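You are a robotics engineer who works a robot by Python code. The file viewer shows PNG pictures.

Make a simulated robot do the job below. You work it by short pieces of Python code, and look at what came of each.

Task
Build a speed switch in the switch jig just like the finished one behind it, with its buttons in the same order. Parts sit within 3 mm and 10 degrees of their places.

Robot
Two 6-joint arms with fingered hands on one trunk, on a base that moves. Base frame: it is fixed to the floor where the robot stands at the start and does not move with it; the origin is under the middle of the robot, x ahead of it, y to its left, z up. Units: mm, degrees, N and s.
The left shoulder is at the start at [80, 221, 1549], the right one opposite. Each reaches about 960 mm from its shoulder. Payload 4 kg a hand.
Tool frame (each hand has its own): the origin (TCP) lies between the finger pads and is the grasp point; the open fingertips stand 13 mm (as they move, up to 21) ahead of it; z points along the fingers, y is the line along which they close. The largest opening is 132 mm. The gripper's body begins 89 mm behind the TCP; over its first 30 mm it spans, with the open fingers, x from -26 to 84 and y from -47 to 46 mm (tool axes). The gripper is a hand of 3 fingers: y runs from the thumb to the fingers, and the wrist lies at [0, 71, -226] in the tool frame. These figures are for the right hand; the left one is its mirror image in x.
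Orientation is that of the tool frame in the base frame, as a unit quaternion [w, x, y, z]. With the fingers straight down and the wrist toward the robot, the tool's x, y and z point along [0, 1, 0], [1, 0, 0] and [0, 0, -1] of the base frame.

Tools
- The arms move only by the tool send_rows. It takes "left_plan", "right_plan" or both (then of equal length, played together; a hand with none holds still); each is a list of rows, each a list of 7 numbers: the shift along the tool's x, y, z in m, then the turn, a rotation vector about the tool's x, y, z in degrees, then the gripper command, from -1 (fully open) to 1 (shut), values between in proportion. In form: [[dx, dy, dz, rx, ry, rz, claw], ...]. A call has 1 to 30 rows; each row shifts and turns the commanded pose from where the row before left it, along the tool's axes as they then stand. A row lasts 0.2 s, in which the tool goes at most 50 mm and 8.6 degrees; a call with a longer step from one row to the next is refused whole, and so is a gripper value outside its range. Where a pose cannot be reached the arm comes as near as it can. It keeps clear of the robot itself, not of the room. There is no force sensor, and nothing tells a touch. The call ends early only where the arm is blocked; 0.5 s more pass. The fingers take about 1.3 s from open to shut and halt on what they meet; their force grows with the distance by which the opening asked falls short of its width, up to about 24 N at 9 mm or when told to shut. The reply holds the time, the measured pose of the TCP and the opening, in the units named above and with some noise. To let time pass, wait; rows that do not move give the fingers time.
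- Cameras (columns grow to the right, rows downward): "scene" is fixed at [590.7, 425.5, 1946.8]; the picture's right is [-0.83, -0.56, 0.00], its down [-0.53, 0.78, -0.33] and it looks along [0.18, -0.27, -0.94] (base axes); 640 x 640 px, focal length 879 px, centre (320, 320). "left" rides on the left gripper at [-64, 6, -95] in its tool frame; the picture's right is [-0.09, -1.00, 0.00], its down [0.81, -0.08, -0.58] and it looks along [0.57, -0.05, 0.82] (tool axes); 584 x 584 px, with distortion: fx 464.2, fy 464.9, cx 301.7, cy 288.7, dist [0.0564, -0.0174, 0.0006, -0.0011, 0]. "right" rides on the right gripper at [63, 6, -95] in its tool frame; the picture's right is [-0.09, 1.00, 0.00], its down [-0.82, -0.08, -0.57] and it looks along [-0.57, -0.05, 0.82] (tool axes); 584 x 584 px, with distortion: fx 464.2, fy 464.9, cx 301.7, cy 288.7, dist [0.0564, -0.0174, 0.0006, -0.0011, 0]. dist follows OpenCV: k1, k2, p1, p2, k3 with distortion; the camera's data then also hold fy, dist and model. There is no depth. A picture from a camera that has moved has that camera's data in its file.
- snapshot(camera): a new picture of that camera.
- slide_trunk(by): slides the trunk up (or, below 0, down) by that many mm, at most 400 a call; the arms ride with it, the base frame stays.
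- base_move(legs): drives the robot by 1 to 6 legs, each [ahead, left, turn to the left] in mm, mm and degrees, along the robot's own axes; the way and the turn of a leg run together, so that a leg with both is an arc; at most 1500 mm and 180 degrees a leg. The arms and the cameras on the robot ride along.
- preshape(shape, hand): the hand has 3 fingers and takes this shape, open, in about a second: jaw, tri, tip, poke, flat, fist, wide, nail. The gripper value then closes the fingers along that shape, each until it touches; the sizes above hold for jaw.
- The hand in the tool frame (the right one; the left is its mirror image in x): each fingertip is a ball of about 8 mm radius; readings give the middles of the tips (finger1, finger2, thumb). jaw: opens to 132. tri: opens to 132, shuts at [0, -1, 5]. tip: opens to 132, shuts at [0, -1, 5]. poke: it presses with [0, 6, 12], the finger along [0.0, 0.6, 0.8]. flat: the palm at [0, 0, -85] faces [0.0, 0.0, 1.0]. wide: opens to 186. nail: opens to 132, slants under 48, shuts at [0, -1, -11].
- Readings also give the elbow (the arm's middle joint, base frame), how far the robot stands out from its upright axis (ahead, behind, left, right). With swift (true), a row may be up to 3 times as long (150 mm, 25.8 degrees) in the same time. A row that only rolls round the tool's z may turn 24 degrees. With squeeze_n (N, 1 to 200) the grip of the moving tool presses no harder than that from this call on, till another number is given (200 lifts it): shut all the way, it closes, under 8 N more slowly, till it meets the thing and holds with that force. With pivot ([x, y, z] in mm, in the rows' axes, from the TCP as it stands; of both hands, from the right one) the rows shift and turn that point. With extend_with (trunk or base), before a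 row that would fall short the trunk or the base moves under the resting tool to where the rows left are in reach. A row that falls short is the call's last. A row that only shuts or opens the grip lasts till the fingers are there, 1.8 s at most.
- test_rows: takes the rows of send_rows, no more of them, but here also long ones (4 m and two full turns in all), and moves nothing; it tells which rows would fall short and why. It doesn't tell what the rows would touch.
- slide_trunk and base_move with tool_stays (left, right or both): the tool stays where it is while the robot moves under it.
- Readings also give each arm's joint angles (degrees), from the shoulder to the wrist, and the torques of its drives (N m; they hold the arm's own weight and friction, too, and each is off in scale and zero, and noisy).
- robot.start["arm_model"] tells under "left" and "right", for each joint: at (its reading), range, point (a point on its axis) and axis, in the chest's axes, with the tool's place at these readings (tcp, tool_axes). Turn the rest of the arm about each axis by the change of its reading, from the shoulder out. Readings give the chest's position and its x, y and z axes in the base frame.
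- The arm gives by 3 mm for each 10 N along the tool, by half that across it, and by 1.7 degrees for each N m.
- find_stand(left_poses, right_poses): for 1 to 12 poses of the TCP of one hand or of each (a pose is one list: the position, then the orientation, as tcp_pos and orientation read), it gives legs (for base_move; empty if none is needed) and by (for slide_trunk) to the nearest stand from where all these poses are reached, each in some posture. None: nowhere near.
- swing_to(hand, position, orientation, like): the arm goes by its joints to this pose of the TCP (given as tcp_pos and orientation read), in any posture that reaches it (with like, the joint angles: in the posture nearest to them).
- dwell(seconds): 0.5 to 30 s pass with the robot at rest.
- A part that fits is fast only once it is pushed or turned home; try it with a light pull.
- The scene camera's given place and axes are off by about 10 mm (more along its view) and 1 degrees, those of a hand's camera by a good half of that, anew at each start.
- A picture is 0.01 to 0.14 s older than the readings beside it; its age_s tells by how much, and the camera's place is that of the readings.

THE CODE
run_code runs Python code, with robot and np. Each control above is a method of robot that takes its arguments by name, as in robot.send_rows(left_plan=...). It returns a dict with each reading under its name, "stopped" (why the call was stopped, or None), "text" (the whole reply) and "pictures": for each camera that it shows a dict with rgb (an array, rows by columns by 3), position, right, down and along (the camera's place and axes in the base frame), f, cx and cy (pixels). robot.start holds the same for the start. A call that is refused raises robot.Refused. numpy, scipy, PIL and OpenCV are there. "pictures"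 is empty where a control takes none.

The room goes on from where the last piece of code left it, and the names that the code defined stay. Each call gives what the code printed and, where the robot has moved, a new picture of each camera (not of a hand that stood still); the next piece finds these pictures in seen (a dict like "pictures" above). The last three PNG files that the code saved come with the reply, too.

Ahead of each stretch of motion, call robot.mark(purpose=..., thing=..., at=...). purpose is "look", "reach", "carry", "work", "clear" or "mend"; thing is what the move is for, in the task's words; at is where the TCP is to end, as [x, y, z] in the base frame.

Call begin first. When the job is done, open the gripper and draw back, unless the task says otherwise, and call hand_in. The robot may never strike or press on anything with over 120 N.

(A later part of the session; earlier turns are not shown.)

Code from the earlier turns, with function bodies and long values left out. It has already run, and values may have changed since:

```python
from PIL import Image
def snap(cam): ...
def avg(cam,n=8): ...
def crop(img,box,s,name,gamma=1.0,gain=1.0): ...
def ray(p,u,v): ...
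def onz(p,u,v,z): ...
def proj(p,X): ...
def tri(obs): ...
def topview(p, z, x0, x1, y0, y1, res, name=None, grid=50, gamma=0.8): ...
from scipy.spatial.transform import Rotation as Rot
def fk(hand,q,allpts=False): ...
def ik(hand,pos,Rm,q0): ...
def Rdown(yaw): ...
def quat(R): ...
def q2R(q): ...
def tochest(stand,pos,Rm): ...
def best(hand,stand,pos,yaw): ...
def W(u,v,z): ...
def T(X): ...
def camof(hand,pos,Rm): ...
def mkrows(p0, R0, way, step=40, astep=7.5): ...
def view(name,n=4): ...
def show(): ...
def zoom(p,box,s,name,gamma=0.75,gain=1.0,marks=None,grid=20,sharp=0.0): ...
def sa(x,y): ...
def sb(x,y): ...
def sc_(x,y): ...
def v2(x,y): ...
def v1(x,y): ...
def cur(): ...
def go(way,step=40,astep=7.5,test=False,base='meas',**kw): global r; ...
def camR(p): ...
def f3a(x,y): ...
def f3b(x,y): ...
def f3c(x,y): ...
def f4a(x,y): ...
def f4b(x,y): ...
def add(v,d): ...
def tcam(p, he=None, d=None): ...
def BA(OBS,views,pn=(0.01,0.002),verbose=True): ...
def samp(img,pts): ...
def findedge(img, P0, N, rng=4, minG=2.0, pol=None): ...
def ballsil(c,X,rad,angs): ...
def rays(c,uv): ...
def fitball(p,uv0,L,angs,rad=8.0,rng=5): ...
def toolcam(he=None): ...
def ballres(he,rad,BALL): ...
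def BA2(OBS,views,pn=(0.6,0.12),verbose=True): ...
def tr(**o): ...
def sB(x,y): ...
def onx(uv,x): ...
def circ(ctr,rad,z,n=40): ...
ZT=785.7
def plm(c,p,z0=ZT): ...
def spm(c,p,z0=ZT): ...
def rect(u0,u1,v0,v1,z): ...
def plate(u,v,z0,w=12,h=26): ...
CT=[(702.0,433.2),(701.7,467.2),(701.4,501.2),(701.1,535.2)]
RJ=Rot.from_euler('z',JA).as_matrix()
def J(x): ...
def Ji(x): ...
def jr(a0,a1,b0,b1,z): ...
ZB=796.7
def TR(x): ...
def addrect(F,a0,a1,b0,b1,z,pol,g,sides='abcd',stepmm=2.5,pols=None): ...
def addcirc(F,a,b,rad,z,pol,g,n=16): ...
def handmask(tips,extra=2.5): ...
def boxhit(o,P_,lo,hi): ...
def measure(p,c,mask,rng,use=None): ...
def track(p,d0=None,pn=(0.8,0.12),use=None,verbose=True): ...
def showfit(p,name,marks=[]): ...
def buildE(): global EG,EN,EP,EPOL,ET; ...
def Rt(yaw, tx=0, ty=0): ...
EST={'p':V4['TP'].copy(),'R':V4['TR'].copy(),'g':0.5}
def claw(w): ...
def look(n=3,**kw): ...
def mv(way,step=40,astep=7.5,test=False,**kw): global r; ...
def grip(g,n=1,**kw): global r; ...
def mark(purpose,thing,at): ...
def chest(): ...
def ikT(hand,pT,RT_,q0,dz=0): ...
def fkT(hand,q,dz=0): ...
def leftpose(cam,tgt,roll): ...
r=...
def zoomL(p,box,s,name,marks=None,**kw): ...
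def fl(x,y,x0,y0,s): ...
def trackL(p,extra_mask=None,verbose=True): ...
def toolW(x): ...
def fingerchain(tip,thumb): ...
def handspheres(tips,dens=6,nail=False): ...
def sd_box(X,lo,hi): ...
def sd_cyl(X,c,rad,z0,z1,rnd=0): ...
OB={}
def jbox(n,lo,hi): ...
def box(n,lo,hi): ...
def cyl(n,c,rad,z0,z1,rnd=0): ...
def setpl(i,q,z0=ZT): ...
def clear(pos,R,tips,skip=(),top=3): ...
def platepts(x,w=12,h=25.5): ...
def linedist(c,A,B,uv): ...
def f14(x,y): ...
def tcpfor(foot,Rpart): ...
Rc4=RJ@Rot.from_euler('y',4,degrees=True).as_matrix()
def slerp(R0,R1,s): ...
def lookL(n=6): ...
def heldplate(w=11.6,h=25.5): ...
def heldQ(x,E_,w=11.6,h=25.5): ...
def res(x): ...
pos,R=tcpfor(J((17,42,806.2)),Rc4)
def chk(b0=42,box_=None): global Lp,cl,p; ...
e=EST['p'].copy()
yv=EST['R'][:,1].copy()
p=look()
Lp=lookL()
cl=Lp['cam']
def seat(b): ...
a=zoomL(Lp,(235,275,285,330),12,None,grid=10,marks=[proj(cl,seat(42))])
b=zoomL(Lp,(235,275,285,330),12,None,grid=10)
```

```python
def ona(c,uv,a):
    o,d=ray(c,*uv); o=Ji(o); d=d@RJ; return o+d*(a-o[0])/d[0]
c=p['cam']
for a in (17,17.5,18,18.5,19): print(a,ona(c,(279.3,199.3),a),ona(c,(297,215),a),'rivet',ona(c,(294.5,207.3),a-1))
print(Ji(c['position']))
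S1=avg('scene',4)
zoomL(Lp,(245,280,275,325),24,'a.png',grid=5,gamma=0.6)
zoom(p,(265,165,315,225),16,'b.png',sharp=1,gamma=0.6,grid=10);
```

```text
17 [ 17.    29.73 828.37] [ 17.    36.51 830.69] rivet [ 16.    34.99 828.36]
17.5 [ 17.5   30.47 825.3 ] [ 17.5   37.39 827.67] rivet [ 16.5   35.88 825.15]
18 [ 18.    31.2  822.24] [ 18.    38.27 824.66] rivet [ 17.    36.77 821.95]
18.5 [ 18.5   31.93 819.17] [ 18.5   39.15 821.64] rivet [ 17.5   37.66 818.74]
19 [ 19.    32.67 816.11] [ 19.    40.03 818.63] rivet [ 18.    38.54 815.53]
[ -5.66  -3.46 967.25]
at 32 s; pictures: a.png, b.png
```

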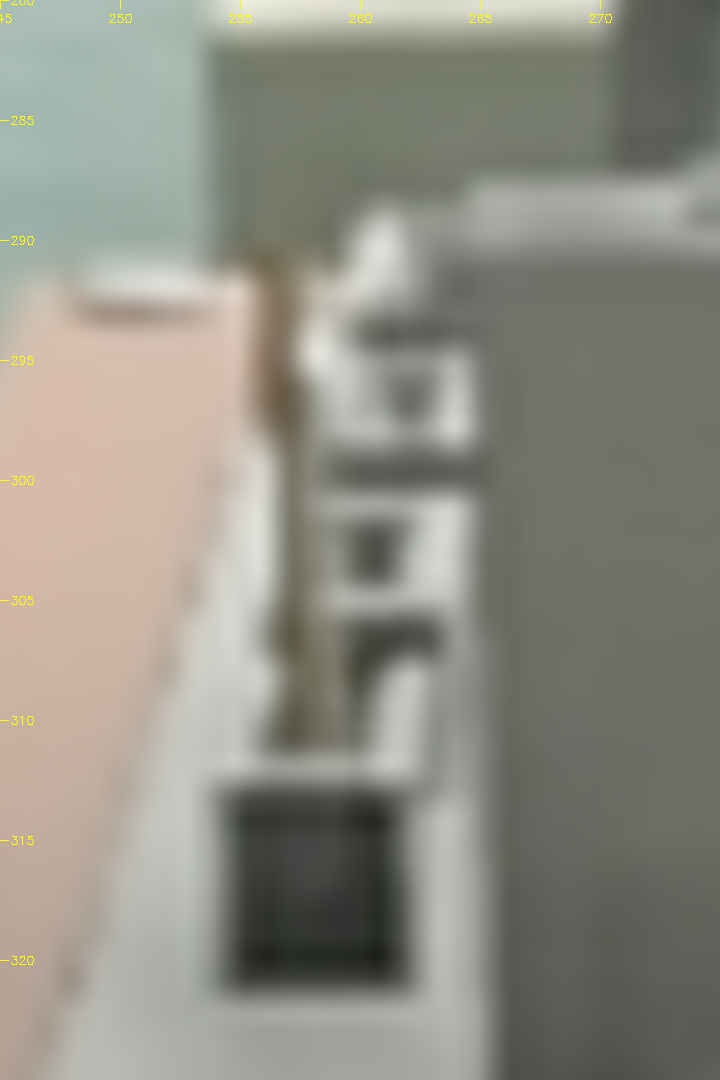

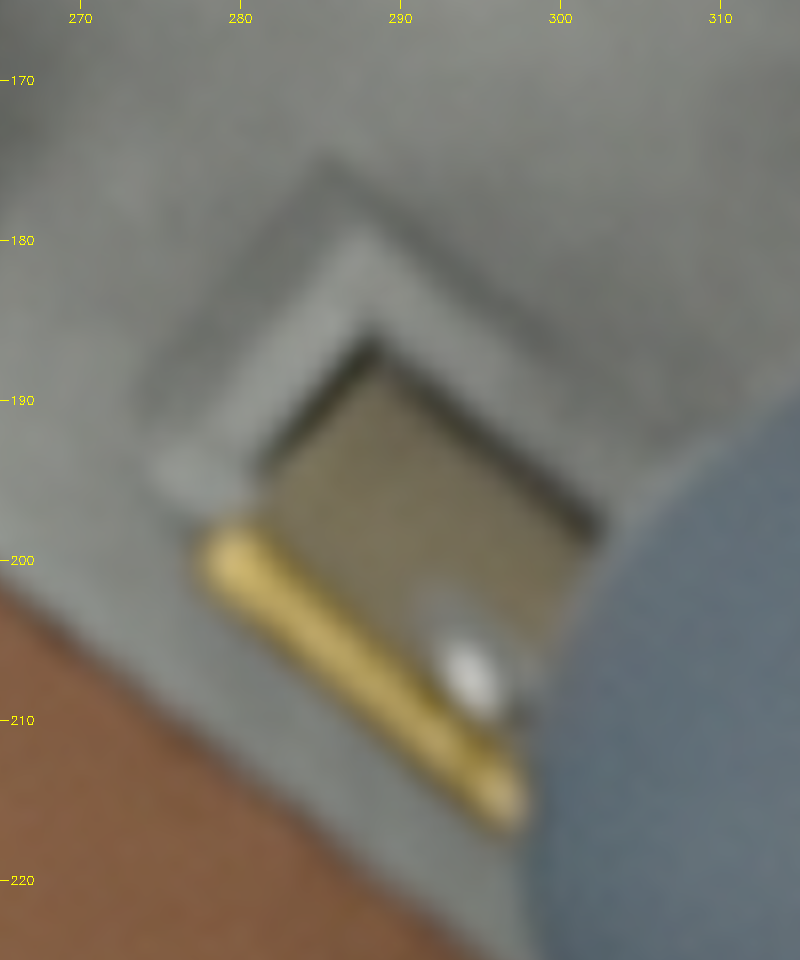

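```python
jbox('jct42',(16,30,790),(19,48,823))
tips=np.array(r['right_fingertips']); F1=np.array([12,11,5.5])
RP=Rot.from_euler('y',3,degrees=True).as_matrix()@Rt(136)
def f1at(abz,R): return J(abz)-R@F1
print(clear(f1at((17.3,44,827),RP),RP,tips,skip=('jct42',)))
mark('mend','first contact, leaning in its slot',f1at((17.3,44,829),RP))
mv([(f1at((17.9,38.5,843),RP),RP,claw(6),10),(f1at((17.9,38.5,836.5),RP),RP,claw(6),6)])
p=look(); Lp=lookL(); cl=Lp['cam']; print('f1',Ji(toolW(r['right_fingertips'][0])))
def lz(b0,marks=[],z=815,a0=17,name='a.png',hw=25):
    u0,v0=np.round(583-proj(cl,J((a0,b0,z)))); bx=(u0-hw,v0-35,u0+hw,v0+25); s=600/(2*hw)
    a=zoomL(Lp,bx,s,None,grid=10,marks=[proj(cl,m) for m in marks],gamma=0.6); b=zoomL(Lp,bx,s,None,grid=10,gamma=0.6); Image.fromarray(np.hstack([a,b])).save(name)
lz(42,[seat(42)])
```

```text
[(0.2, 'pillarL'), (6.7, 'post42'), (11.2, 'slot42')]
t 33.1 stop None uvz [774.18 345.02 843.4 ] yaw 119.5 zdir [ -2.89   0.13 -57.23] w 6.2 [[12.3, 11.0, 6.8], [-11.7, 10.8, 5.0], [-0.6, -12.4, 4.5]] q [-16.3, 12.5, 0.0, 97.6, -39.5, -105.0, -106.4] tq [3.17, 12.5, 1.84, 5.99, -0.67, 0.45, 0.23] chest [294.0, 175.6, 1349.0]
track n 272 mad 0.24 d [ 1.3   0.34  0.4  -0.04  0.01 -0.  ] TCP [774.15 344.88 842.82] sd [0.19 0.23 0.15]
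V12 vs aim [-0.08  1.06  1.68] [-0.02 -0.01 -0.1 ]
L track 508 mad 0.29 [ 0.81 -0.71  0.91  0.24  0.16 -0.09]
f1 [ 17.55  39.37 836.89]
at 33 s; pictures: scene, right, a.png
```

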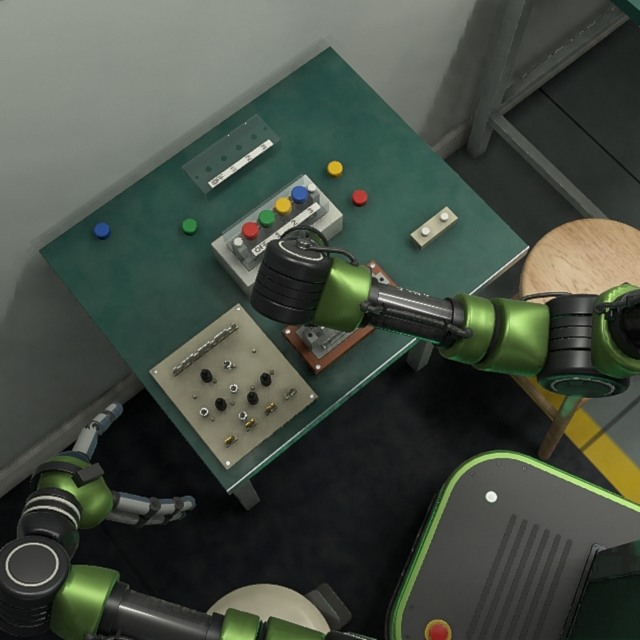

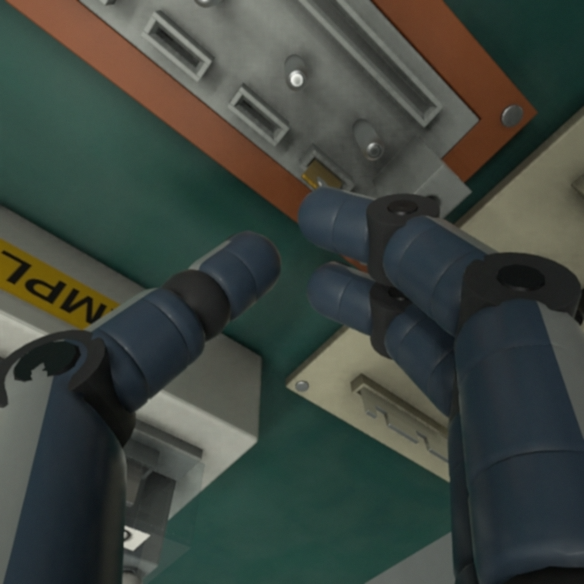

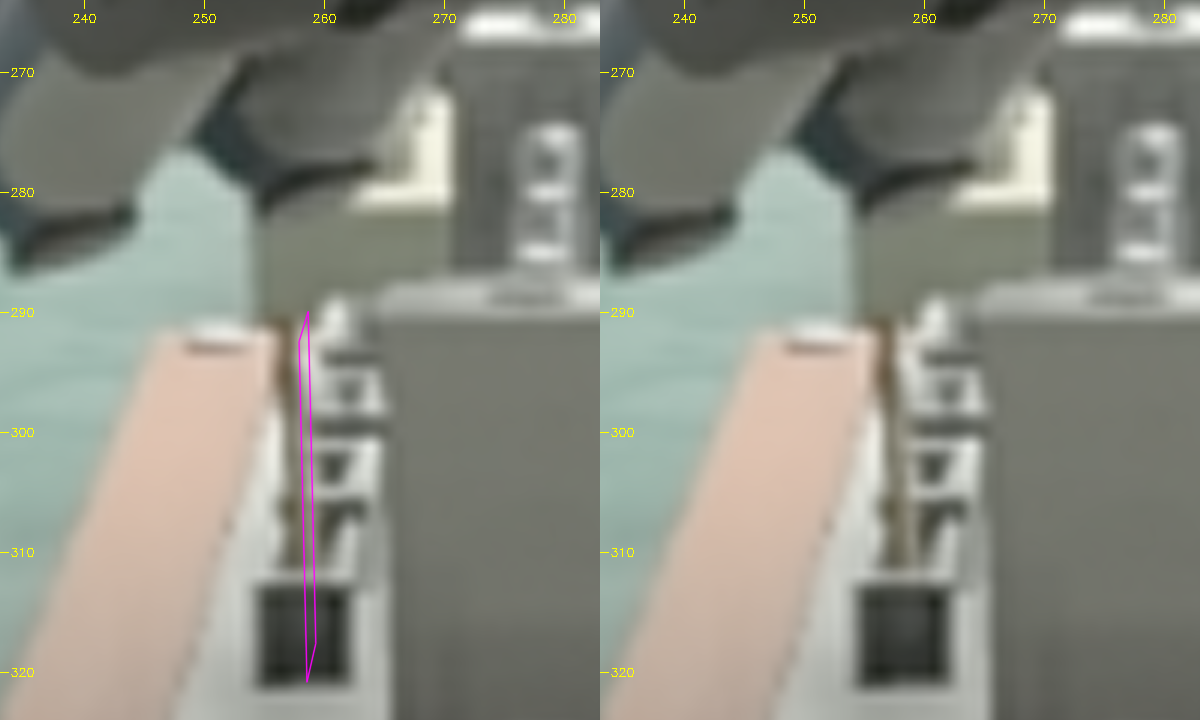

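```python
e=EST['p'].copy(); R=EST['R'].copy(); g=claw(6)
mv([(e+[0,-0.8,-6.0],R,g,3),(e+[-0.3,2.0,-8.0],R,g,2),(e+[-0.6,4.6,-9.0],R,g,2)])
p=look(); Lp=lookL(); cl=Lp['cam']; print('f1',Ji(toolW(r['right_fingertips'][0])))
lz(42,[seat(42)])
zoom(p,(240,120,400,280),6,'b.png',sharp=1,marks=[proj(p['cam'],seat(42))]);
```

```text
t 35.0 stop None uvz [772.53 349.23 834.7 ] yaw 119.4 zdir [ -2.95   0.23 -57.22] w 6.2 [[12.3, 11.0, 6.8], [-11.7, 10.8, 5.0], [-0.6, -12.4, 4.5]] q [-16.7, 12.5, 0.0, 96.2, -39.3, -104.1, -105.2] tq [3.2, 12.57, 1.63, 4.92, -0.85, 0.31, 0.39] chest [294.0, 175.6, 1349.0]
track n 273 mad 0.21 d [-0.14  0.39 -1.03 -0.08  0.04  0.07] TCP [773.56 348.53 834.39] sd [0.17 0.21 0.14]
V13 vs aim [ 0.01 -0.95  0.57] [0.04 0.04 0.03]
L track 474 mad 0.28 [ 0.67 -0.75  0.76  0.18  0.15 -0.09]
f1 [ 16.98  43.02 828.47]
at 35 s; pictures: scene, right, a.png, b.png
```

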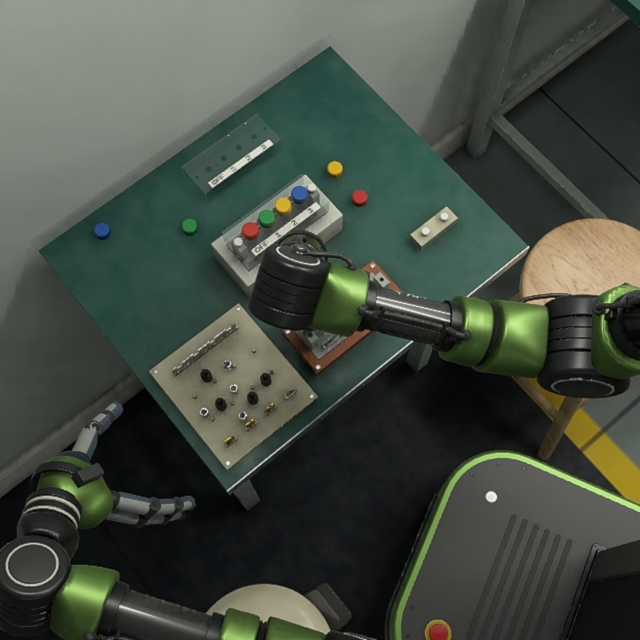

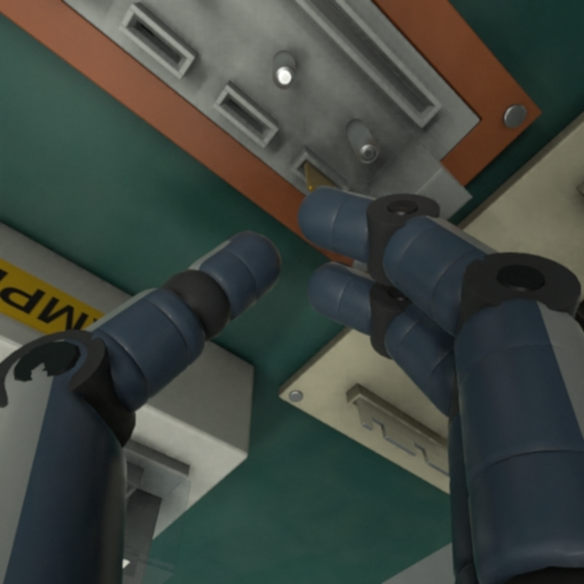

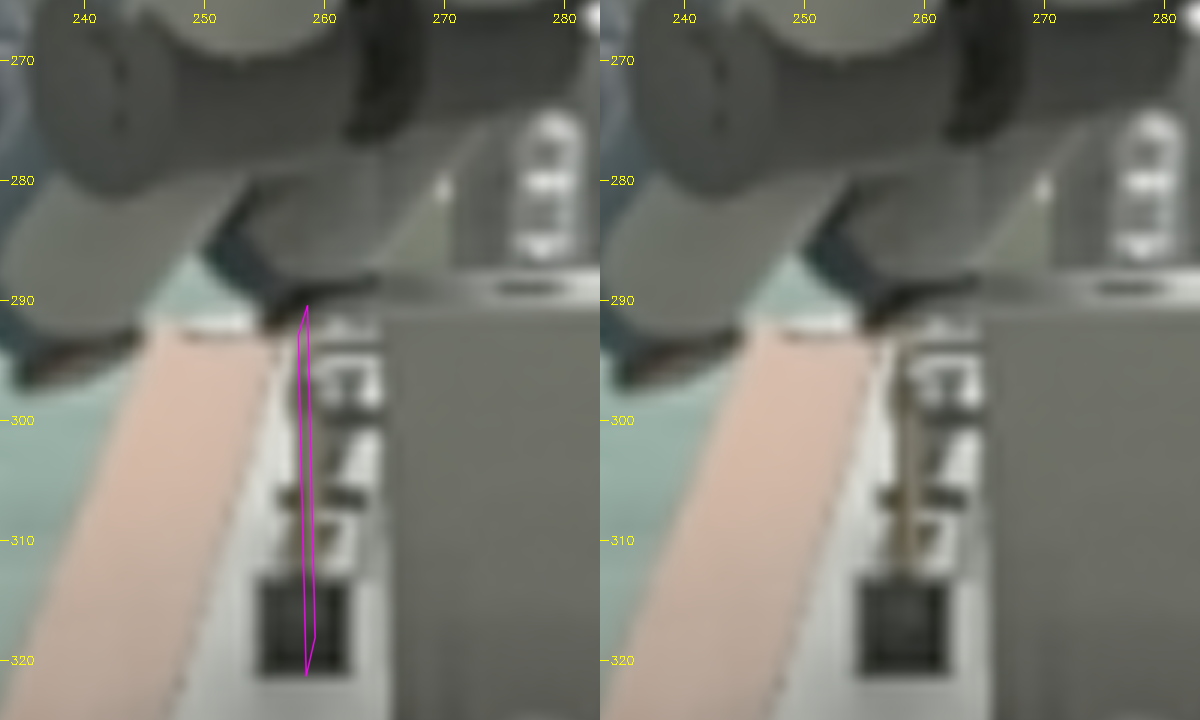

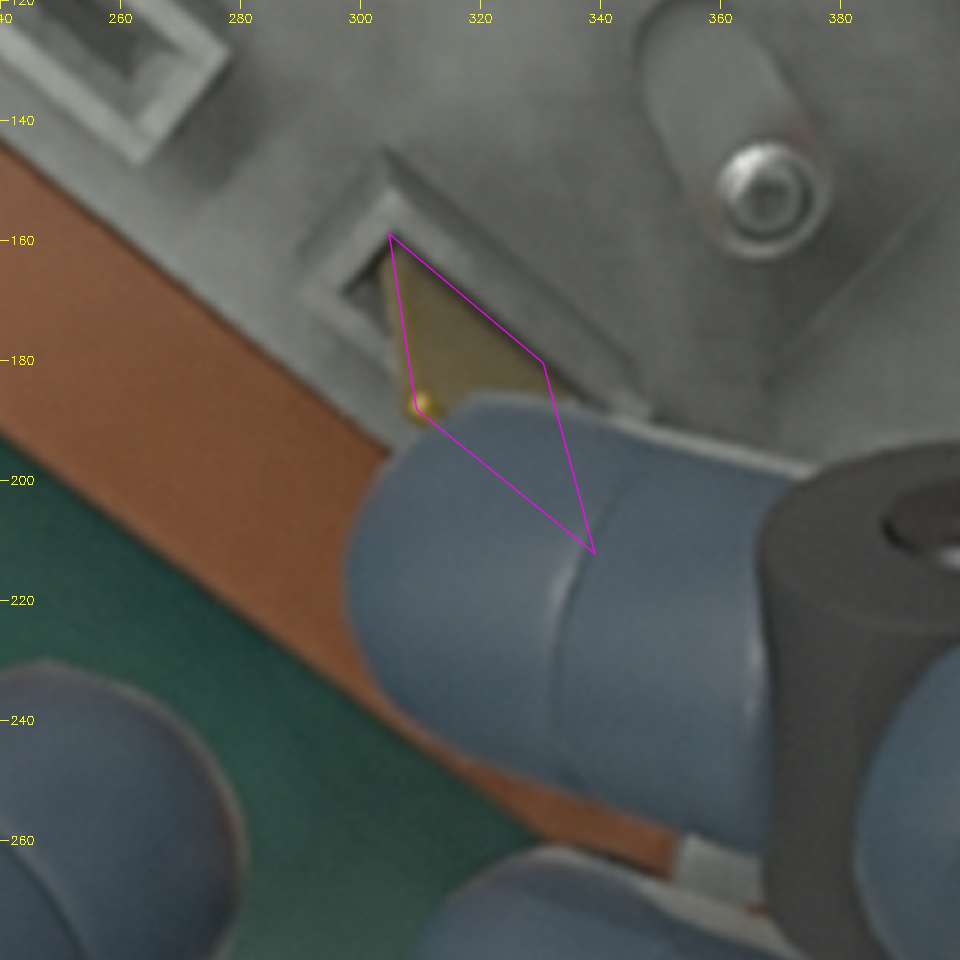

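```python
e=EST['p'].copy(); R=EST['R'].copy(); pold=p
mark('work','first contact, pressed home',e-[0,0,2])
mv([(e+[0,0,-3.5],R,g,2)])
p=look(); Lp=lookL(); cl=Lp['cam']; print('f1',Ji(toolW(r['right_fingertips'][0])))
lz(42,[seat(42)])
zoom(p,(240,120,400,280),6,'b.png',sharp=1,marks=[proj(p['cam'],seat(42))]);
```

```text
t 35.9 stop None uvz [774.45 349.79 832.4 ] yaw 119.4 zdir [ -2.95   0.23 -57.22] w 6.9 [[12.2, 9.4, 3.7], [-11.7, 10.8, 5.0], [-0.6, -12.4, 4.5]] q [-16.6, 12.6, 0.0, 95.7, -39.2, -103.8, -105.0] tq [3.57, 11.0, 1.34, 3.46, -0.6, 0.26, 0.21] chest [293.5, 175.8, 1349.1]
track n 270 mad 0.20 d [ 0.26  1.21 -0.5  -0.12  0.06  0.09] TCP [773.69 349.22 832.41] sd [0.17 0.2  0.14]
V14 vs aim [0.13 0.69 1.53] [-0.01 -0.   -0.02]
L track 464 mad 0.26 [ 0.6  -0.68  0.8   0.18  0.17 -0.09]
f1 [ 18.49  42.66 829.52]
at 36 s; pictures: scene, a.png, b.png
```

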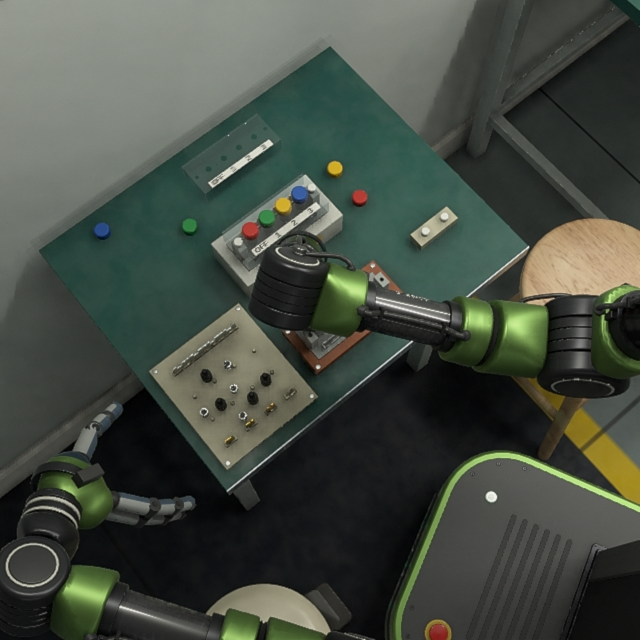

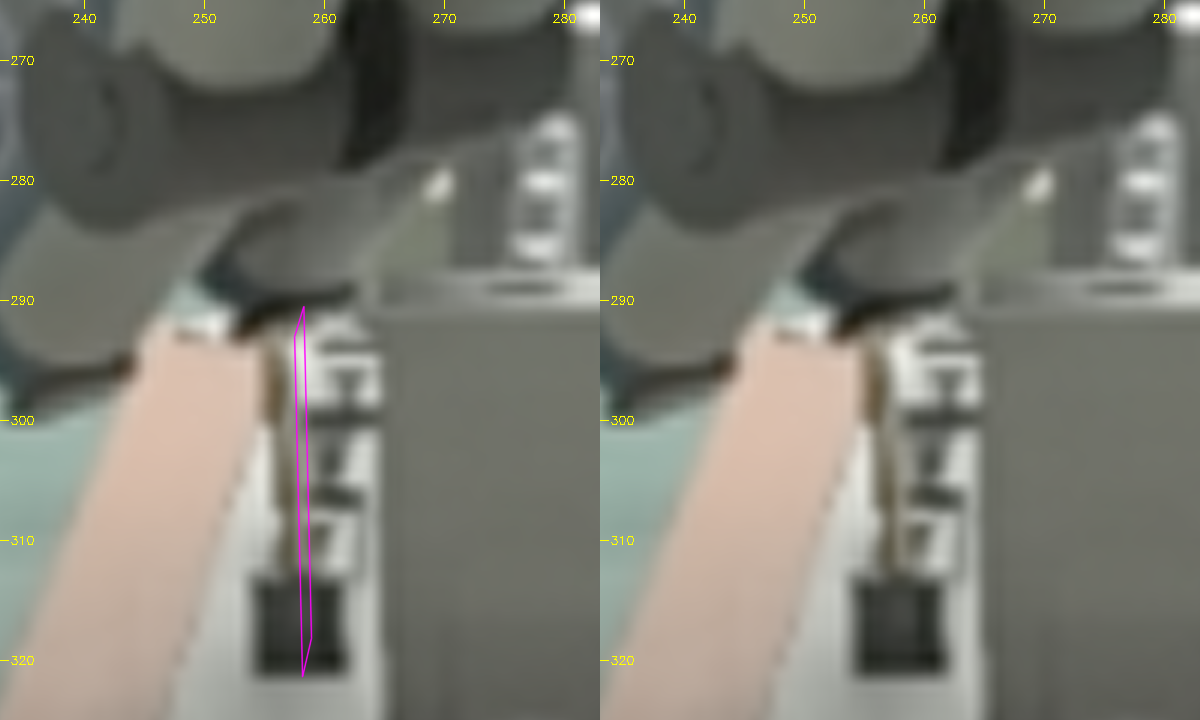

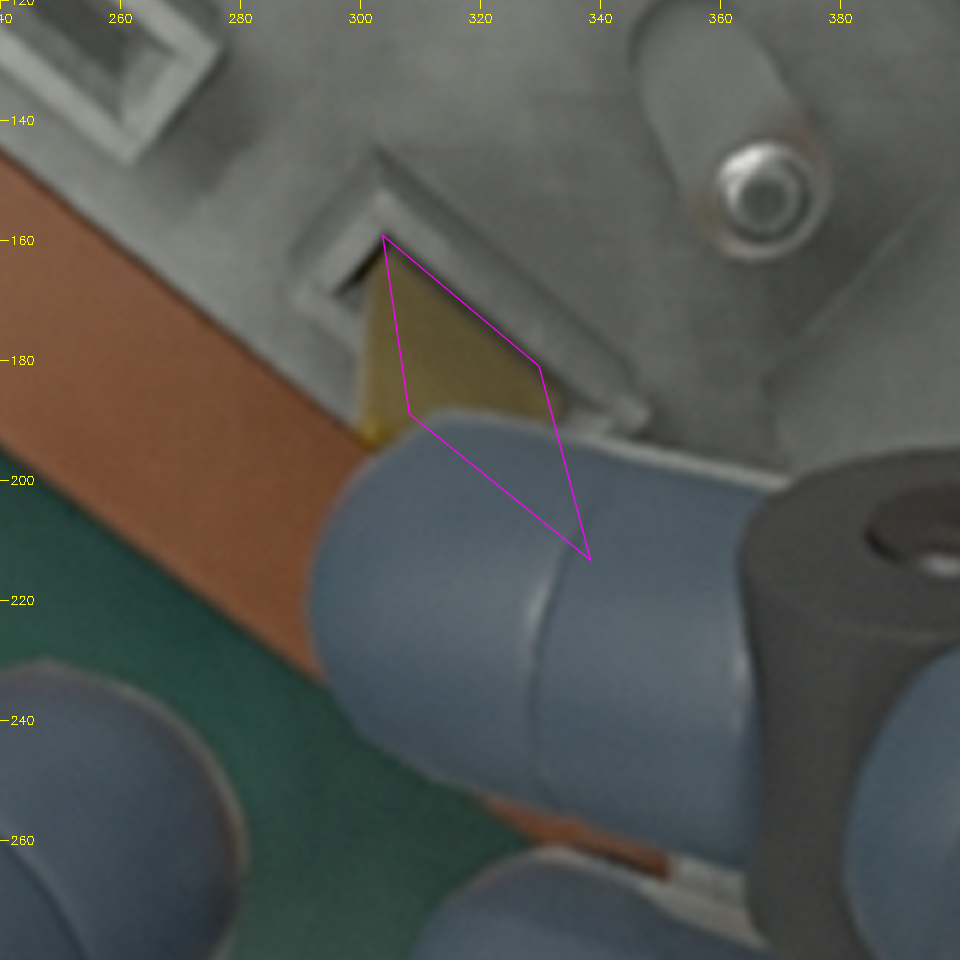

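```python
def handspheres(tips,dens=6,nail=False):
    S_=[];Rr=[]
    for i,t in enumerate(tips):
        ch=fingerchain(np.array(t,float),i==2); rr=[8.1,8.5,11,12]
        for k in range(3):
            for s in np.linspace(0,1,dens*(2 if k==0 else 1),endpoint=False): S_.append(ch[k]*(1-s)+ch[k+1]*s); Rr.append(rr[k]*(1-s)+rr[k+1]*s)
        if nail:
            ax=ch[0]-ch[1]; ax/=np.linalg.norm(ax); e1=np.array([1.,0,0]); e2=np.cross(ax,e1)
            if e2[2]<0: e2=-e2
            for dx in (-4.5,0,4.5):
                for (da,db) in [(7.2,6.0),(1.5,7.5)]: S_.append(ch[0]+ax*da+e1*dx+e2*db); Rr.append(0.6)
    return np.array(S_),np.array(Rr)
def tipsat(y): return np.array([[12,y,5.3],[-12,y,5.2],[0,-y-0.8,3.2 if y<8 else 3.9]])
def clear2(pos,R,ys,skip=(),top=3):
    d={}
    for y in ys:
        for v,n in clear(pos,R,tipsat(y),skip,top=6): d[n]=min(d.get(n,99),v)
    return sorted((v,n) for n,v in d.items())[:top]
OB.pop('jct42'); 
def setct(b): jbox('jct%d'%b,(16,b-6,790),(18,b+6,822.4))
setct(42)
PIN=np.array([6,-0.4,4.3])
def Rtilt(yaw,tu=0,tv=0): return Rot.from_euler('yx',[tu,-tv],degrees=True).as_matrix()@Rt(yaw)   # body leans toward +u by tu, +v by tv
Rg=Rtilt(132.4,6)
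for i in (3,2,1):
    for dl in (-3,0,3):
        pos=np.array([CT[i][0],CT[i][1]+dl,809.2])-Rg@PIN
        print('pick',i,dl,clear2(pos,Rg,(5,11),skip=['ct%d'%k for k in range(i,4)]))
for b in (-42,-14,14):
    for dl in (-3,0,3):
        for zf in (800.5,799):
            Rl_=Rot.from_euler('y',4,degrees=True).as_matrix(); Rp_=Rl_@Rg
            pos=J((17,b,zf))+Rl_@np.array([0,dl,23.5])-Rp_@PIN
            print('place',b,dl,zf,clear2(pos,Rp_,(5,)),clear2(pos,Rp_,(9,),top=2))
    print(ikT('right',pos+[0,0,35],Rp_,r['right_joint angles']))
```

```text
pick 3 -3 [(5.2, 'tslot3'), (11.5, 'tray'), (12.3, 'pls2')]
pick 3 0 [(5.3, 'tslot3'), (11.5, 'tray'), (12.3, 'pls2')]
pick 3 3 [(5.3, 'tslot3'), (11.5, 'tray'), (12.4, 'pls2')]
pick 2 -3 [(-1.1, 'pls1'), (-0.1, 'sp1'), (5.2, 'tslot2')]
pick 2 0 [(-2.2, 'sp1'), (0.9, 'pls1'), (5.3, 'tslot2')]
pick 2 3 [(-2.2, 'sp1'), (3.0, 'pls1'), (5.3, 'tslot2')]
pick 1 -3 [(3.0, 'pls0'), (4.3, 'plb1'), (5.2, 'tslot1')]
pick 1 0 [(3.6, 'pls0'), (4.9, 'plb1'), (5.3, 'tslot1')]
pick 1 3 [(4.5, 'pls0'), (4.8, 'sp1'), (5.3, 'tslot1')]
place -42 -3 800.5 [(0.3, 'post-42'), (3.9, 'pillarR'), (8.5, 'slot-42')] [(-2.2, 'post-42'), (6.9, 'pillarR')]
place -42 -3 799 [(-0.6, 'post-42'), (3.9, 'pillarR'), (7.2, 'slot-42')] [(-2.3, 'post-42'), (6.9, 'pillarR')]
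place -42 0 800.5 [(0.4, 'post-42'), (6.9, 'pillarR'), (8.8, 'slot-42')] [(-1.1, 'post-42'), (8.6, 'slot-14')]
place -42 0 799 [(-0.3, 'post-42'), (6.9, 'pillarR'), (7.5, 'slot-42')] [(-1.8, 'post-42'), (7.4, 'slot-14')]
place -42 3 800.5 [(0.9, 'post-42'), (9.3, 'slot-42'), (9.7, 'slot-14')] [(0.2, 'post-42'), (8.1, 'slot-14')]
place -42 3 799 [(0.4, 'post-42'), (7.8, 'slot-42'), (8.6, 'slot-14')] [(-0.4, 'post-42'), (6.6, 'slot-14')]
(array([  -7.23,    9.88,    0.  ,  104.16,  -36.67, -110.71, -115.97]), np.float64(4.2771197572450564e-13))
place -14 -3 800.5 [(0.3, 'post-14'), (8.5, 'slot-14'), (11.0, 'slot14')] [(-2.2, 'post-14'), (8.3, 'slot-14')]
place -14 -3 799 [(-0.6, 'post-14'), (7.2, 'slot-14'), (9.7, 'slot14')] [(-2.3, 'post-14'), (6.9, 'slot-14')]
place -14 0 800.5 [(0.4, 'post-14'), (8.8, 'slot-14'), (10.4, 'slot14')] [(-1.1, 'post-14'), (8.6, 'slot14')]
place -14 0 799 [(-0.3, 'post-14'), (7.5, 'slot-14'), (9.1, 'slot14')] [(-1.8, 'post-14'), (7.4, 'slot14')]
place -14 3 800.5 [(0.9, 'post-14'), (9.3, 'slot-14'), (9.7, 'slot14')] [(0.2, 'post-14'), (8.1, 'slot14')]
place -14 3 799 [(0.4, 'post-14'), (7.8, 'slot-14'), (8.6, 'slot14')] [(-0.4, 'post-14'), (6.6, 'slot14')]
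(array([ -10.25,   12.19,    0.  ,  101.09,  -36.84, -111.75, -113.1 ]), np.float64(3.9805108161719445e-13))
place 14 -3 800.5 [(0.2, 'jct42'), (0.3, 'post14'), (8.5, 'slot14')] [(-2.2, 'post14'), (-1.6, 'jct42')]
place 14 -3 799 [(-0.9, 'jct42'), (-0.6, 'post14'), (7.2, 'slot14')] [(-2.6, 'jct42'), (-2.3, 'post14')]
place 14 0 800.5 [(-0.4, 'jct42'), (0.4, 'post14'), (8.8, 'slot14')] [(-2.0, 'jct42'), (-1.1, 'post14')]
place 14 0 799 [(-1.2, 'jct42'), (-0.3, 'post14'), (7.5, 'slot14')] [(-2.8, 'jct42'), (-1.8, 'post14')]
place 14 3 800.5 [(-0.4, 'jct42'), (0.9, 'post14'), (6.7, 'pillarL')] [(-2.0, 'jct42'), (0.2, 'post14')]
place 14 3 799 [(-1.2, 'jct42'), (0.4, 'post14'), (6.0, 'pillarL')] [(-2.8, 'jct42'), (-0.4, 'post14')]
(array([ -13.05,   14.67,    0.  ,   97.66,  -36.86, -112.55, -110.26]), np.float64(1.9687247936335446e-11))
at 36 s; pictures: none, as the robot has not moved
```

```python
def Rgr(tv,yaw=132.4,tu=6): return Rot.from_euler('x',-tv,degrees=True).as_matrix()@Rot.from_euler('y',tu,degrees=True).as_matrix()@Rt(yaw)
for tv in (0,-10,-20):
    Rg=Rgr(tv); print('tv',tv)
    for i,sk in ((3,['ct3']),(2,['ct2','ct3']),(1,['ct1','ct3'])):
        for dl in (-2,2):
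            pos=np.array([CT[i][0],CT[i][1]+dl,809.2])-Rg@PIN
            print('  pick',i,dl,clear2(pos,Rg,(5,11),skip=sk))
    for b in (-42,14):
        for dl in (0,2):
            zf=799.5
            Rl_=Rot.from_euler('y',4,degrees=True).as_matrix(); Rp_=Rl_@Rg
            pos=J((17,b,zf))+Rl_@np.array([0,dl,23.5])-Rp_@PIN
            print('  place',b,dl,zf,clear2(pos,Rp_,(5,)),clear2(pos,Rp_,(9,),top=2),ikT('right',pos+[0,0,35],Rp_,r['right_joint angles'])[0][5])
```

```text
tv 0
  pick 3 -2 [(5.2, 'tslot3'), (11.5, 'tray'), (12.3, 'pls2')]
  pick 3 2 [(5.3, 'tslot3'), (11.5, 'tray'), (12.3, 'pls2')]
  pick 2 -2 [(-0.5, 'pls1'), (-0.5, 'sp1'), (5.2, 'tslot2')]
  pick 2 2 [(-2.2, 'sp1'), (2.3, 'pls1'), (5.3, 'tslot2')]
  pick 1 -2 [(-3.4, 'ct2'), (3.1, 'pls0'), (4.4, 'plb1')]
  pick 1 2 [(-5.9, 'ct2'), (4.2, 'pls0'), (5.3, 'tslot1')]
  place -42 0 799.5 [(-0.1, 'post-42'), (6.9, 'pillarR'), (7.9, 'slot-42')] [(-1.6, 'post-42'), (7.8, 'slot-14')] -110.65589958728772
  place -42 2 799.5 [(0.3, 'post-42'), (8.3, 'slot-42'), (8.9, 'pillarR')] [(-0.8, 'post-42'), (7.4, 'slot-14')] -110.73830637591627
  place 14 0 799.5 [(-1.0, 'jct42'), (-0.1, 'post14'), (7.9, 'slot14')] [(-2.5, 'jct42'), (-1.6, 'post14')] -112.54497827451394
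  place 14 2 799.5 [(-1.0, 'jct42'), (0.3, 'post14'), (7.0, 'pillarL')] [(-2.5, 'jct42'), (-0.8, 'post14')] -112.59327158633853
tv -10
  pick 3 -2 [(5.6, 'tslot3'), (10.6, 'pls2'), (11.9, 'tray')]
  pick 3 2 [(5.6, 'tslot3'), (9.9, 'pls2'), (11.9, 'tray')]
  pick 2 -2 [(-3.8, 'pls1'), (-2.3, 'sp1'), (5.6, 'tslot2')]
  pick 2 2 [(-2.3, 'sp1'), (-1.3, 'pls1'), (5.6, 'tslot2')]
  pick 1 -2 [(0.2, 'ct2'), (1.3, 'pls0'), (5.6, 'pls1')]
  pick 1 2 [(-2.6, 'ct2'), (1.1, 'pls0'), (5.6, 'tslot1')]
  place -42 0 799.5 [(-0.0, 'post-42'), (6.9, 'pillarR'), (8.4, 'slot-42')] [(-1.4, 'post-42'), (7.6, 'slot-42')] -107.8292449858295
  place -42 2 799.5 [(0.3, 'post-42'), (8.4, 'slot-42'), (8.9, 'pillarR')] [(-0.6, 'post-42'), (7.6, 'slot-42')] -107.89680633505812
  place 14 0 799.5 [(-0.0, 'post14'), (1.6, 'jct42'), (8.4, 'slot14')] [(-1.4, 'post14'), (-0.3, 'jct42')] -109.3935565539793
  place 14 2 799.5 [(0.3, 'post14'), (1.2, 'jct42'), (8.4, 'slot14')] [(-0.6, 'post14'), (-0.4, 'jct42')] -109.43388488846537
tv -20
  pick 3 -2 [(5.1, 'tslot3'), (9.5, 'pls2'), (11.0, 'tray')]
  pick 3 2 [(5.1, 'tslot3'), (8.2, 'pls2'), (11.0, 'tray')]
  pick 2 -2 [(-7.1, 'pls1'), (-2.1, 'sp1'), (5.1, 'tslot2')]
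  pick 2 2 [(-5.4, 'pls1'), (-2.1, 'sp1'), (5.1, 'tslot2')]
  pick 1 -2 [(-0.3, 'pls0'), (3.4, 'ct2'), (5.1, 'tslot1')]
  pick 1 2 [(-1.4, 'pls0'), (0.3, 'ct2'), (5.1, 'tslot1')]
  place -42 0 799.5 [(0.0, 'post-42'), (7.0, 'pillarR'), (8.3, 'slot-42')] [(-1.2, 'post-42'), (7.0, 'slot-42')] -104.16182010089172
  place -42 2 799.5 [(0.3, 'post-42'), (8.3, 'slot-42'), (9.0, 'pillarR')] [(-0.4, 'post-42'), (7.0, 'slot-42')] -104.20640173349923
  place 14 0 799.5 [(0.0, 'post14'), (4.0, 'jct42'), (8.3, 'slot14')] [(-1.2, 'post14'), (1.6, 'jct42')] -105.20898230307522
  place 14 2 799.5 [(0.3, 'post14'), (3.4, 'jct42'), (8.3, 'slot14')] [(-0.4, 'post14'), (0.6, 'jct42')] -105.23585653256218
at 36 s; pictures: none, as the robot has not moved
```

```python
Rg=Rgr(-15); e=EST['p'].copy()
def ctpos(i,dl,z,R=None): R=Rg if R is None else R; return np.array([CT[i][0],CT[i][1]+dl,z])-R@PIN
mark('reach','second contact',ctpos(3,1.5,809))
way=[(e+[0,0,8],EST['R'],claw(6),8),(e+[-3,6,24],EST['R'],claw(7),16),(ctpos(3,-8,848),Rg,claw(9),38),(ctpos(3,1.5,836),Rg,claw(9),15),(ctpos(3,1.5,822),Rg,claw(9),7)]
mv(way)
p=look(); Lp=lookL(); cl=Lp['cam']
def lzX(X,marks=[],name='a.png',hw=25,up=35,dn=25):
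    u0,v0=np.round(583-proj(cl,X)); bx=(u0-hw,v0-up,u0+hw,v0+dn); s=600/(2*hw)
    a=zoomL(Lp,bx,s,None,grid=10,marks=[proj(cl,m) if np.shape(m)[-1]==3 else m for m in marks],gamma=0.6); b=zoomL(Lp,bx,s,None,grid=10,gamma=0.6); Image.fromarray(np.hstack([a,b])).save(name)
def balls(c): return [ballsil(c,toolW(t),8,np.arange(0,361,15)) for t in r['right_fingertips']]
lzX(np.array([*CT[3],812]),[plate(*CT[3],ZT,11,25.5)]+balls(cl),hw=50,up=70,dn=70)
showfit(p,'b.png',[proj(p['cam'],plate(*q,ZT,11,25.5)) for q in CT[1:]])
lz(42,[seat(42)],name='c.png')
```

```text
t 38.8 stop None uvz [705.87 539.24 826.9 ] yaw 117.6 zdir [ -5.71  14.78 -55.07] w 9.6 [[12.0, 11.7, 5.0], [-12.3, 11.9, 5.5], [-0.2, -13.8, 4.2]] q [-31.4, 22.8, 0.0, 81.0, -26.6, -103.4, -79.6] tq [3.94, 16.07, 0.78, 5.58, -0.59, 0.29, 0.25] chest [294.1, 176.1, 1349.0]
code28:63: RuntimeWarning: invalid value encountered in cast
  iu=np.clip(uv.round().astype(int),0,583); vis&=mask[iu[:,1],iu[:,0]]==0
track n 62 mad 0.08 d [-0.07  0.87 -0.25  0.04  0.01  0.1 ] TCP [704.22 538.98 826.06] sd [0.29 0.36 0.42]
V15 vs aim [-1.46 -0.92 -0.78] [-0.03 -0.21 -0.1 ]
L track 384 mad 0.26 [ 0.45 -0.81  0.76  0.22  0.11 -0.07]
at 39 s; pictures: scene, right, a.png, b.png, c.png
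```

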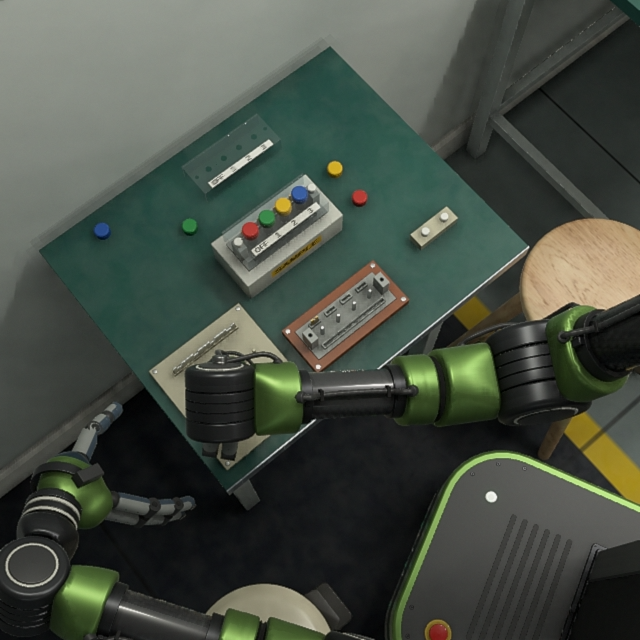

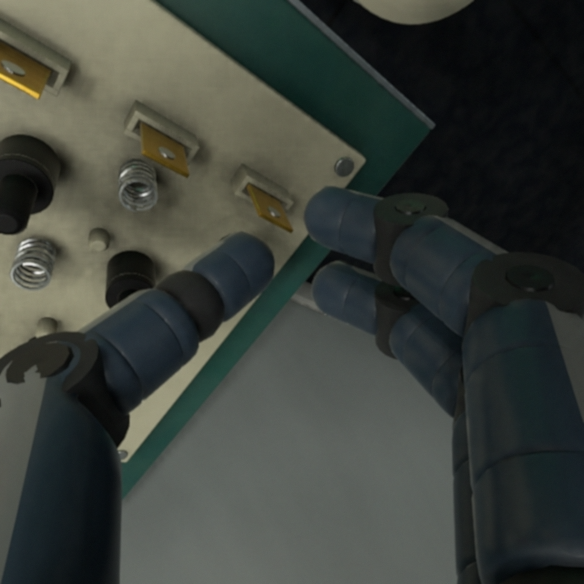

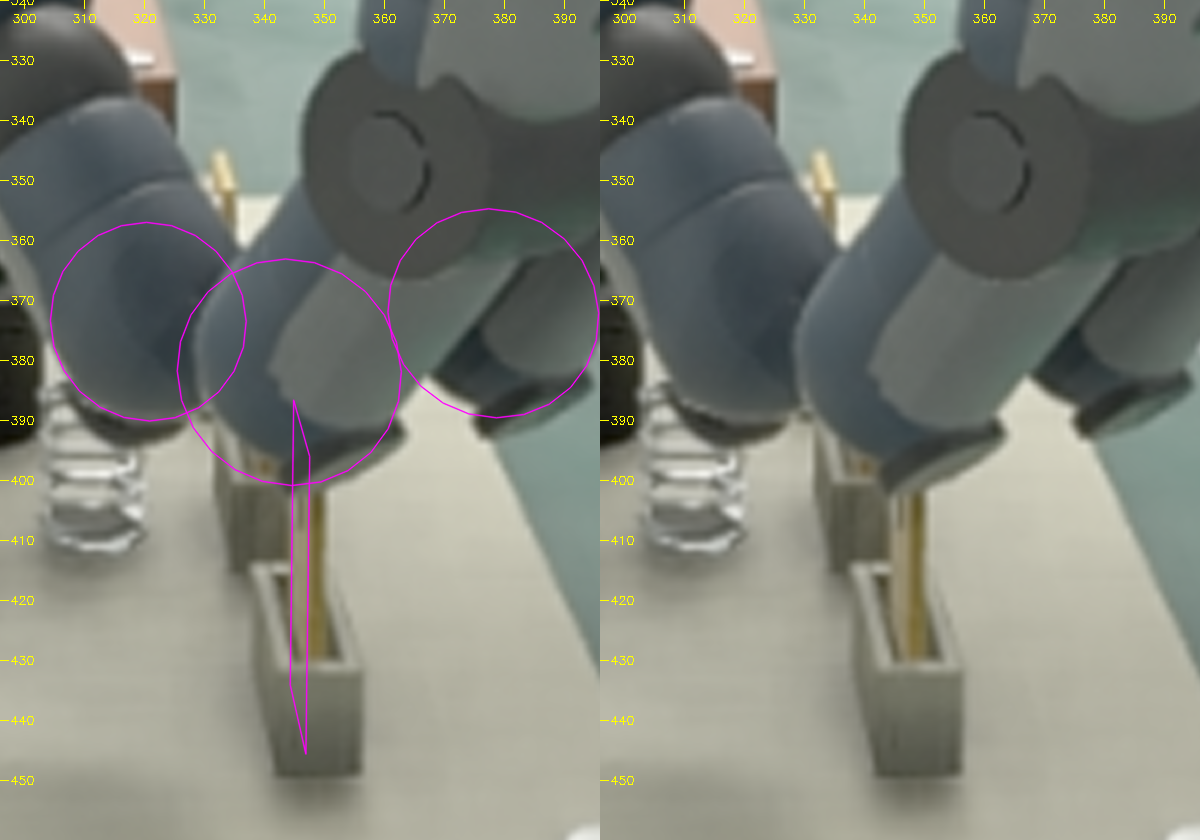

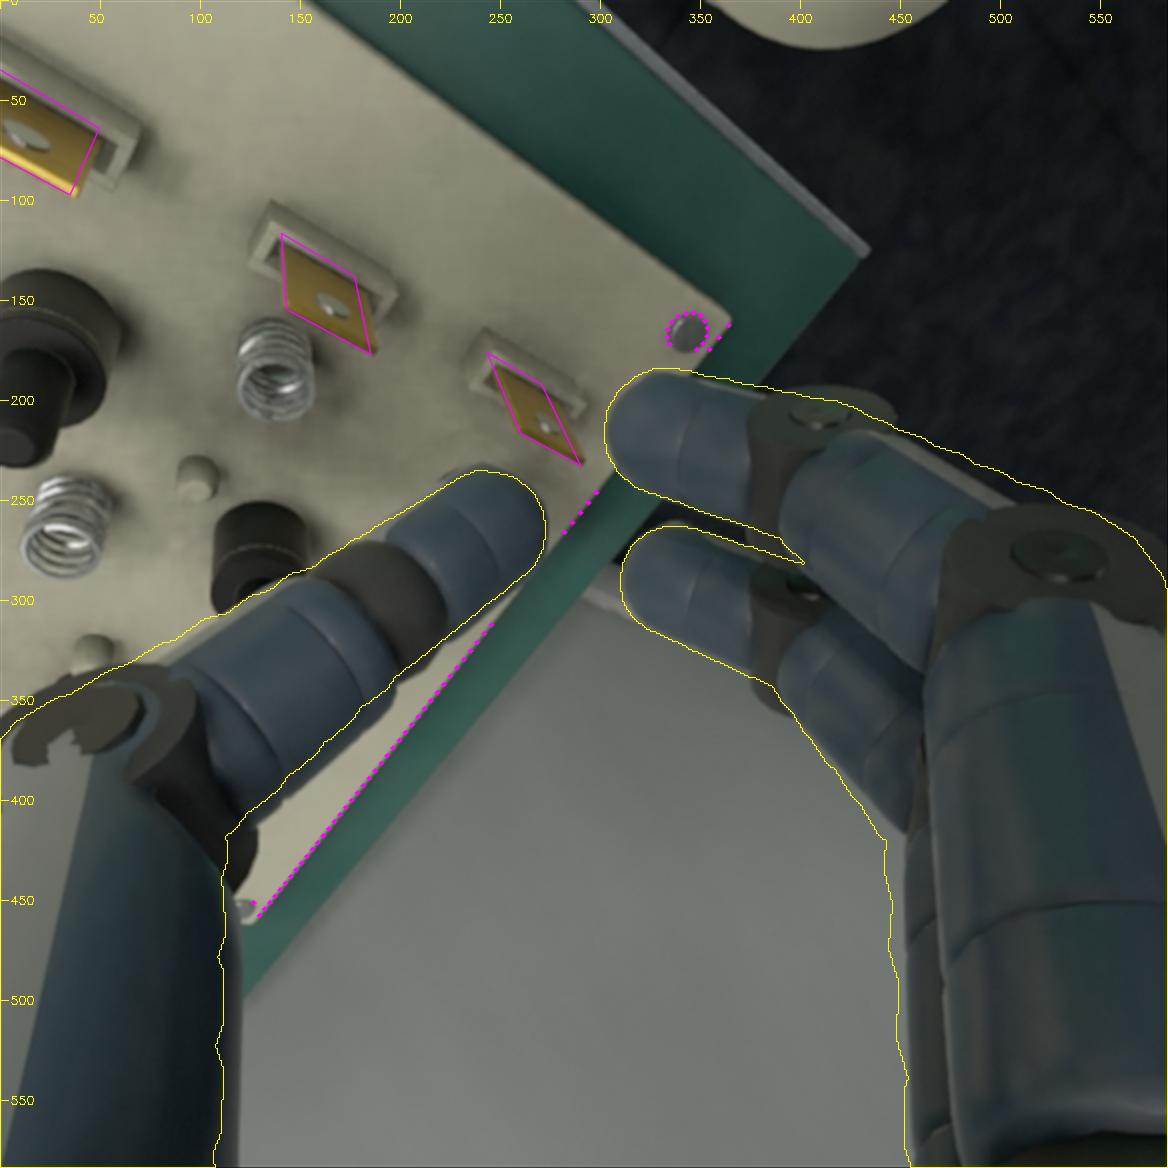

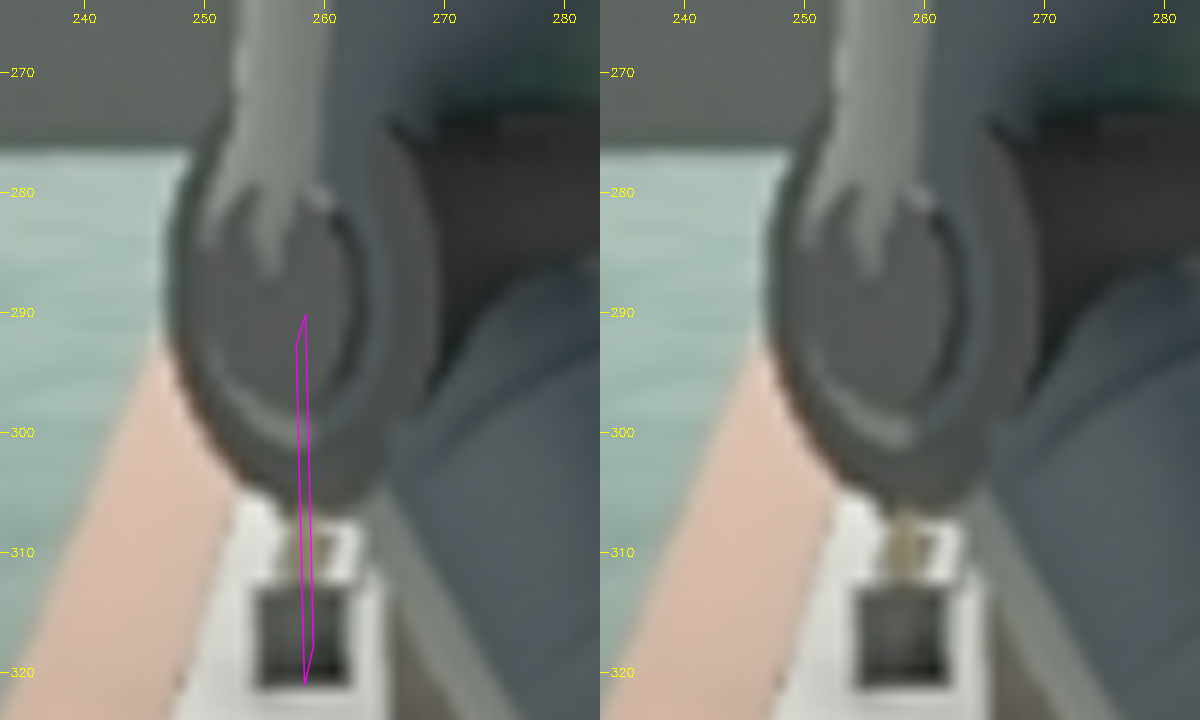

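```python
mv([(ctpos(3,1.5,816)-[0.3,0,0],Rg,claw(9),6),(ctpos(3,1.5,808.6)-[0.3,0,0],Rg,claw(9),4)])
grip(1,squeeze_n=7)
p=look(); Lp=lookL(); cl=Lp['cam']
print('pinch',toolW(PIN))
lzX(np.array([*CT[3],812]),[plate(*CT[3],ZT,11,25.5)]+balls(cl),hw=50,up=70,dn=70)
zoom(p,(220,150,380,310),6,'b.png',sharp=1,gamma=0.6,marks=[proj(p['cam'],plate(*CT[3],ZT,11,25.5))]);
```

```text
t 39.8 stop None uvz [706.64 540.51 814.2 ] yaw 117.5 zdir [ -6.11  15.06 -54.95] w 9.6 [[12.0, 11.7, 5.0], [-12.3, 11.9, 5.5], [-0.2, -13.8, 4.2]] q [-31.2, 23.1, 0.0, 78.5, -25.9, -101.4, -78.7] tq [3.25, 16.05, 1.61, 5.28, -0.56, 0.34, 0.29] chest [294.0, 176.2, 1349.0]
t 40.8 stop None uvz [706.74 540.53 814.1 ] yaw 117.5 zdir [ -6.11  15.06 -54.95] w 0.0 [[12.6, 4.5, 5.8], [-12.3, 4.2, 4.4], [-0.3, -4.6, 2.6]] q [-31.2, 23.0, 0.0, 78.5, -25.9, -101.4, -78.7] tq [3.36, 16.66, 1.81, 5.26, -0.74, 0.23, 0.31] chest [294.1, 176.2, 1349.0]
track n 38 mad 0.09 d [-0.67  0.66  0.43  0.05 -0.02  0.09] TCP [706.09 541.45 812.07] sd [0.31 0.5  0.68]
V16 vs aim [ 0.7   1.55 -1.36] [ 0.3   0.11 -0.14]
L track 393 mad 0.26 [ 0.46 -1.15  1.02  0.26  0.11 -0.08]
pinch [701.48 538.28 807.23]
at 41 s; pictures: scene, right, a.png, b.png
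```

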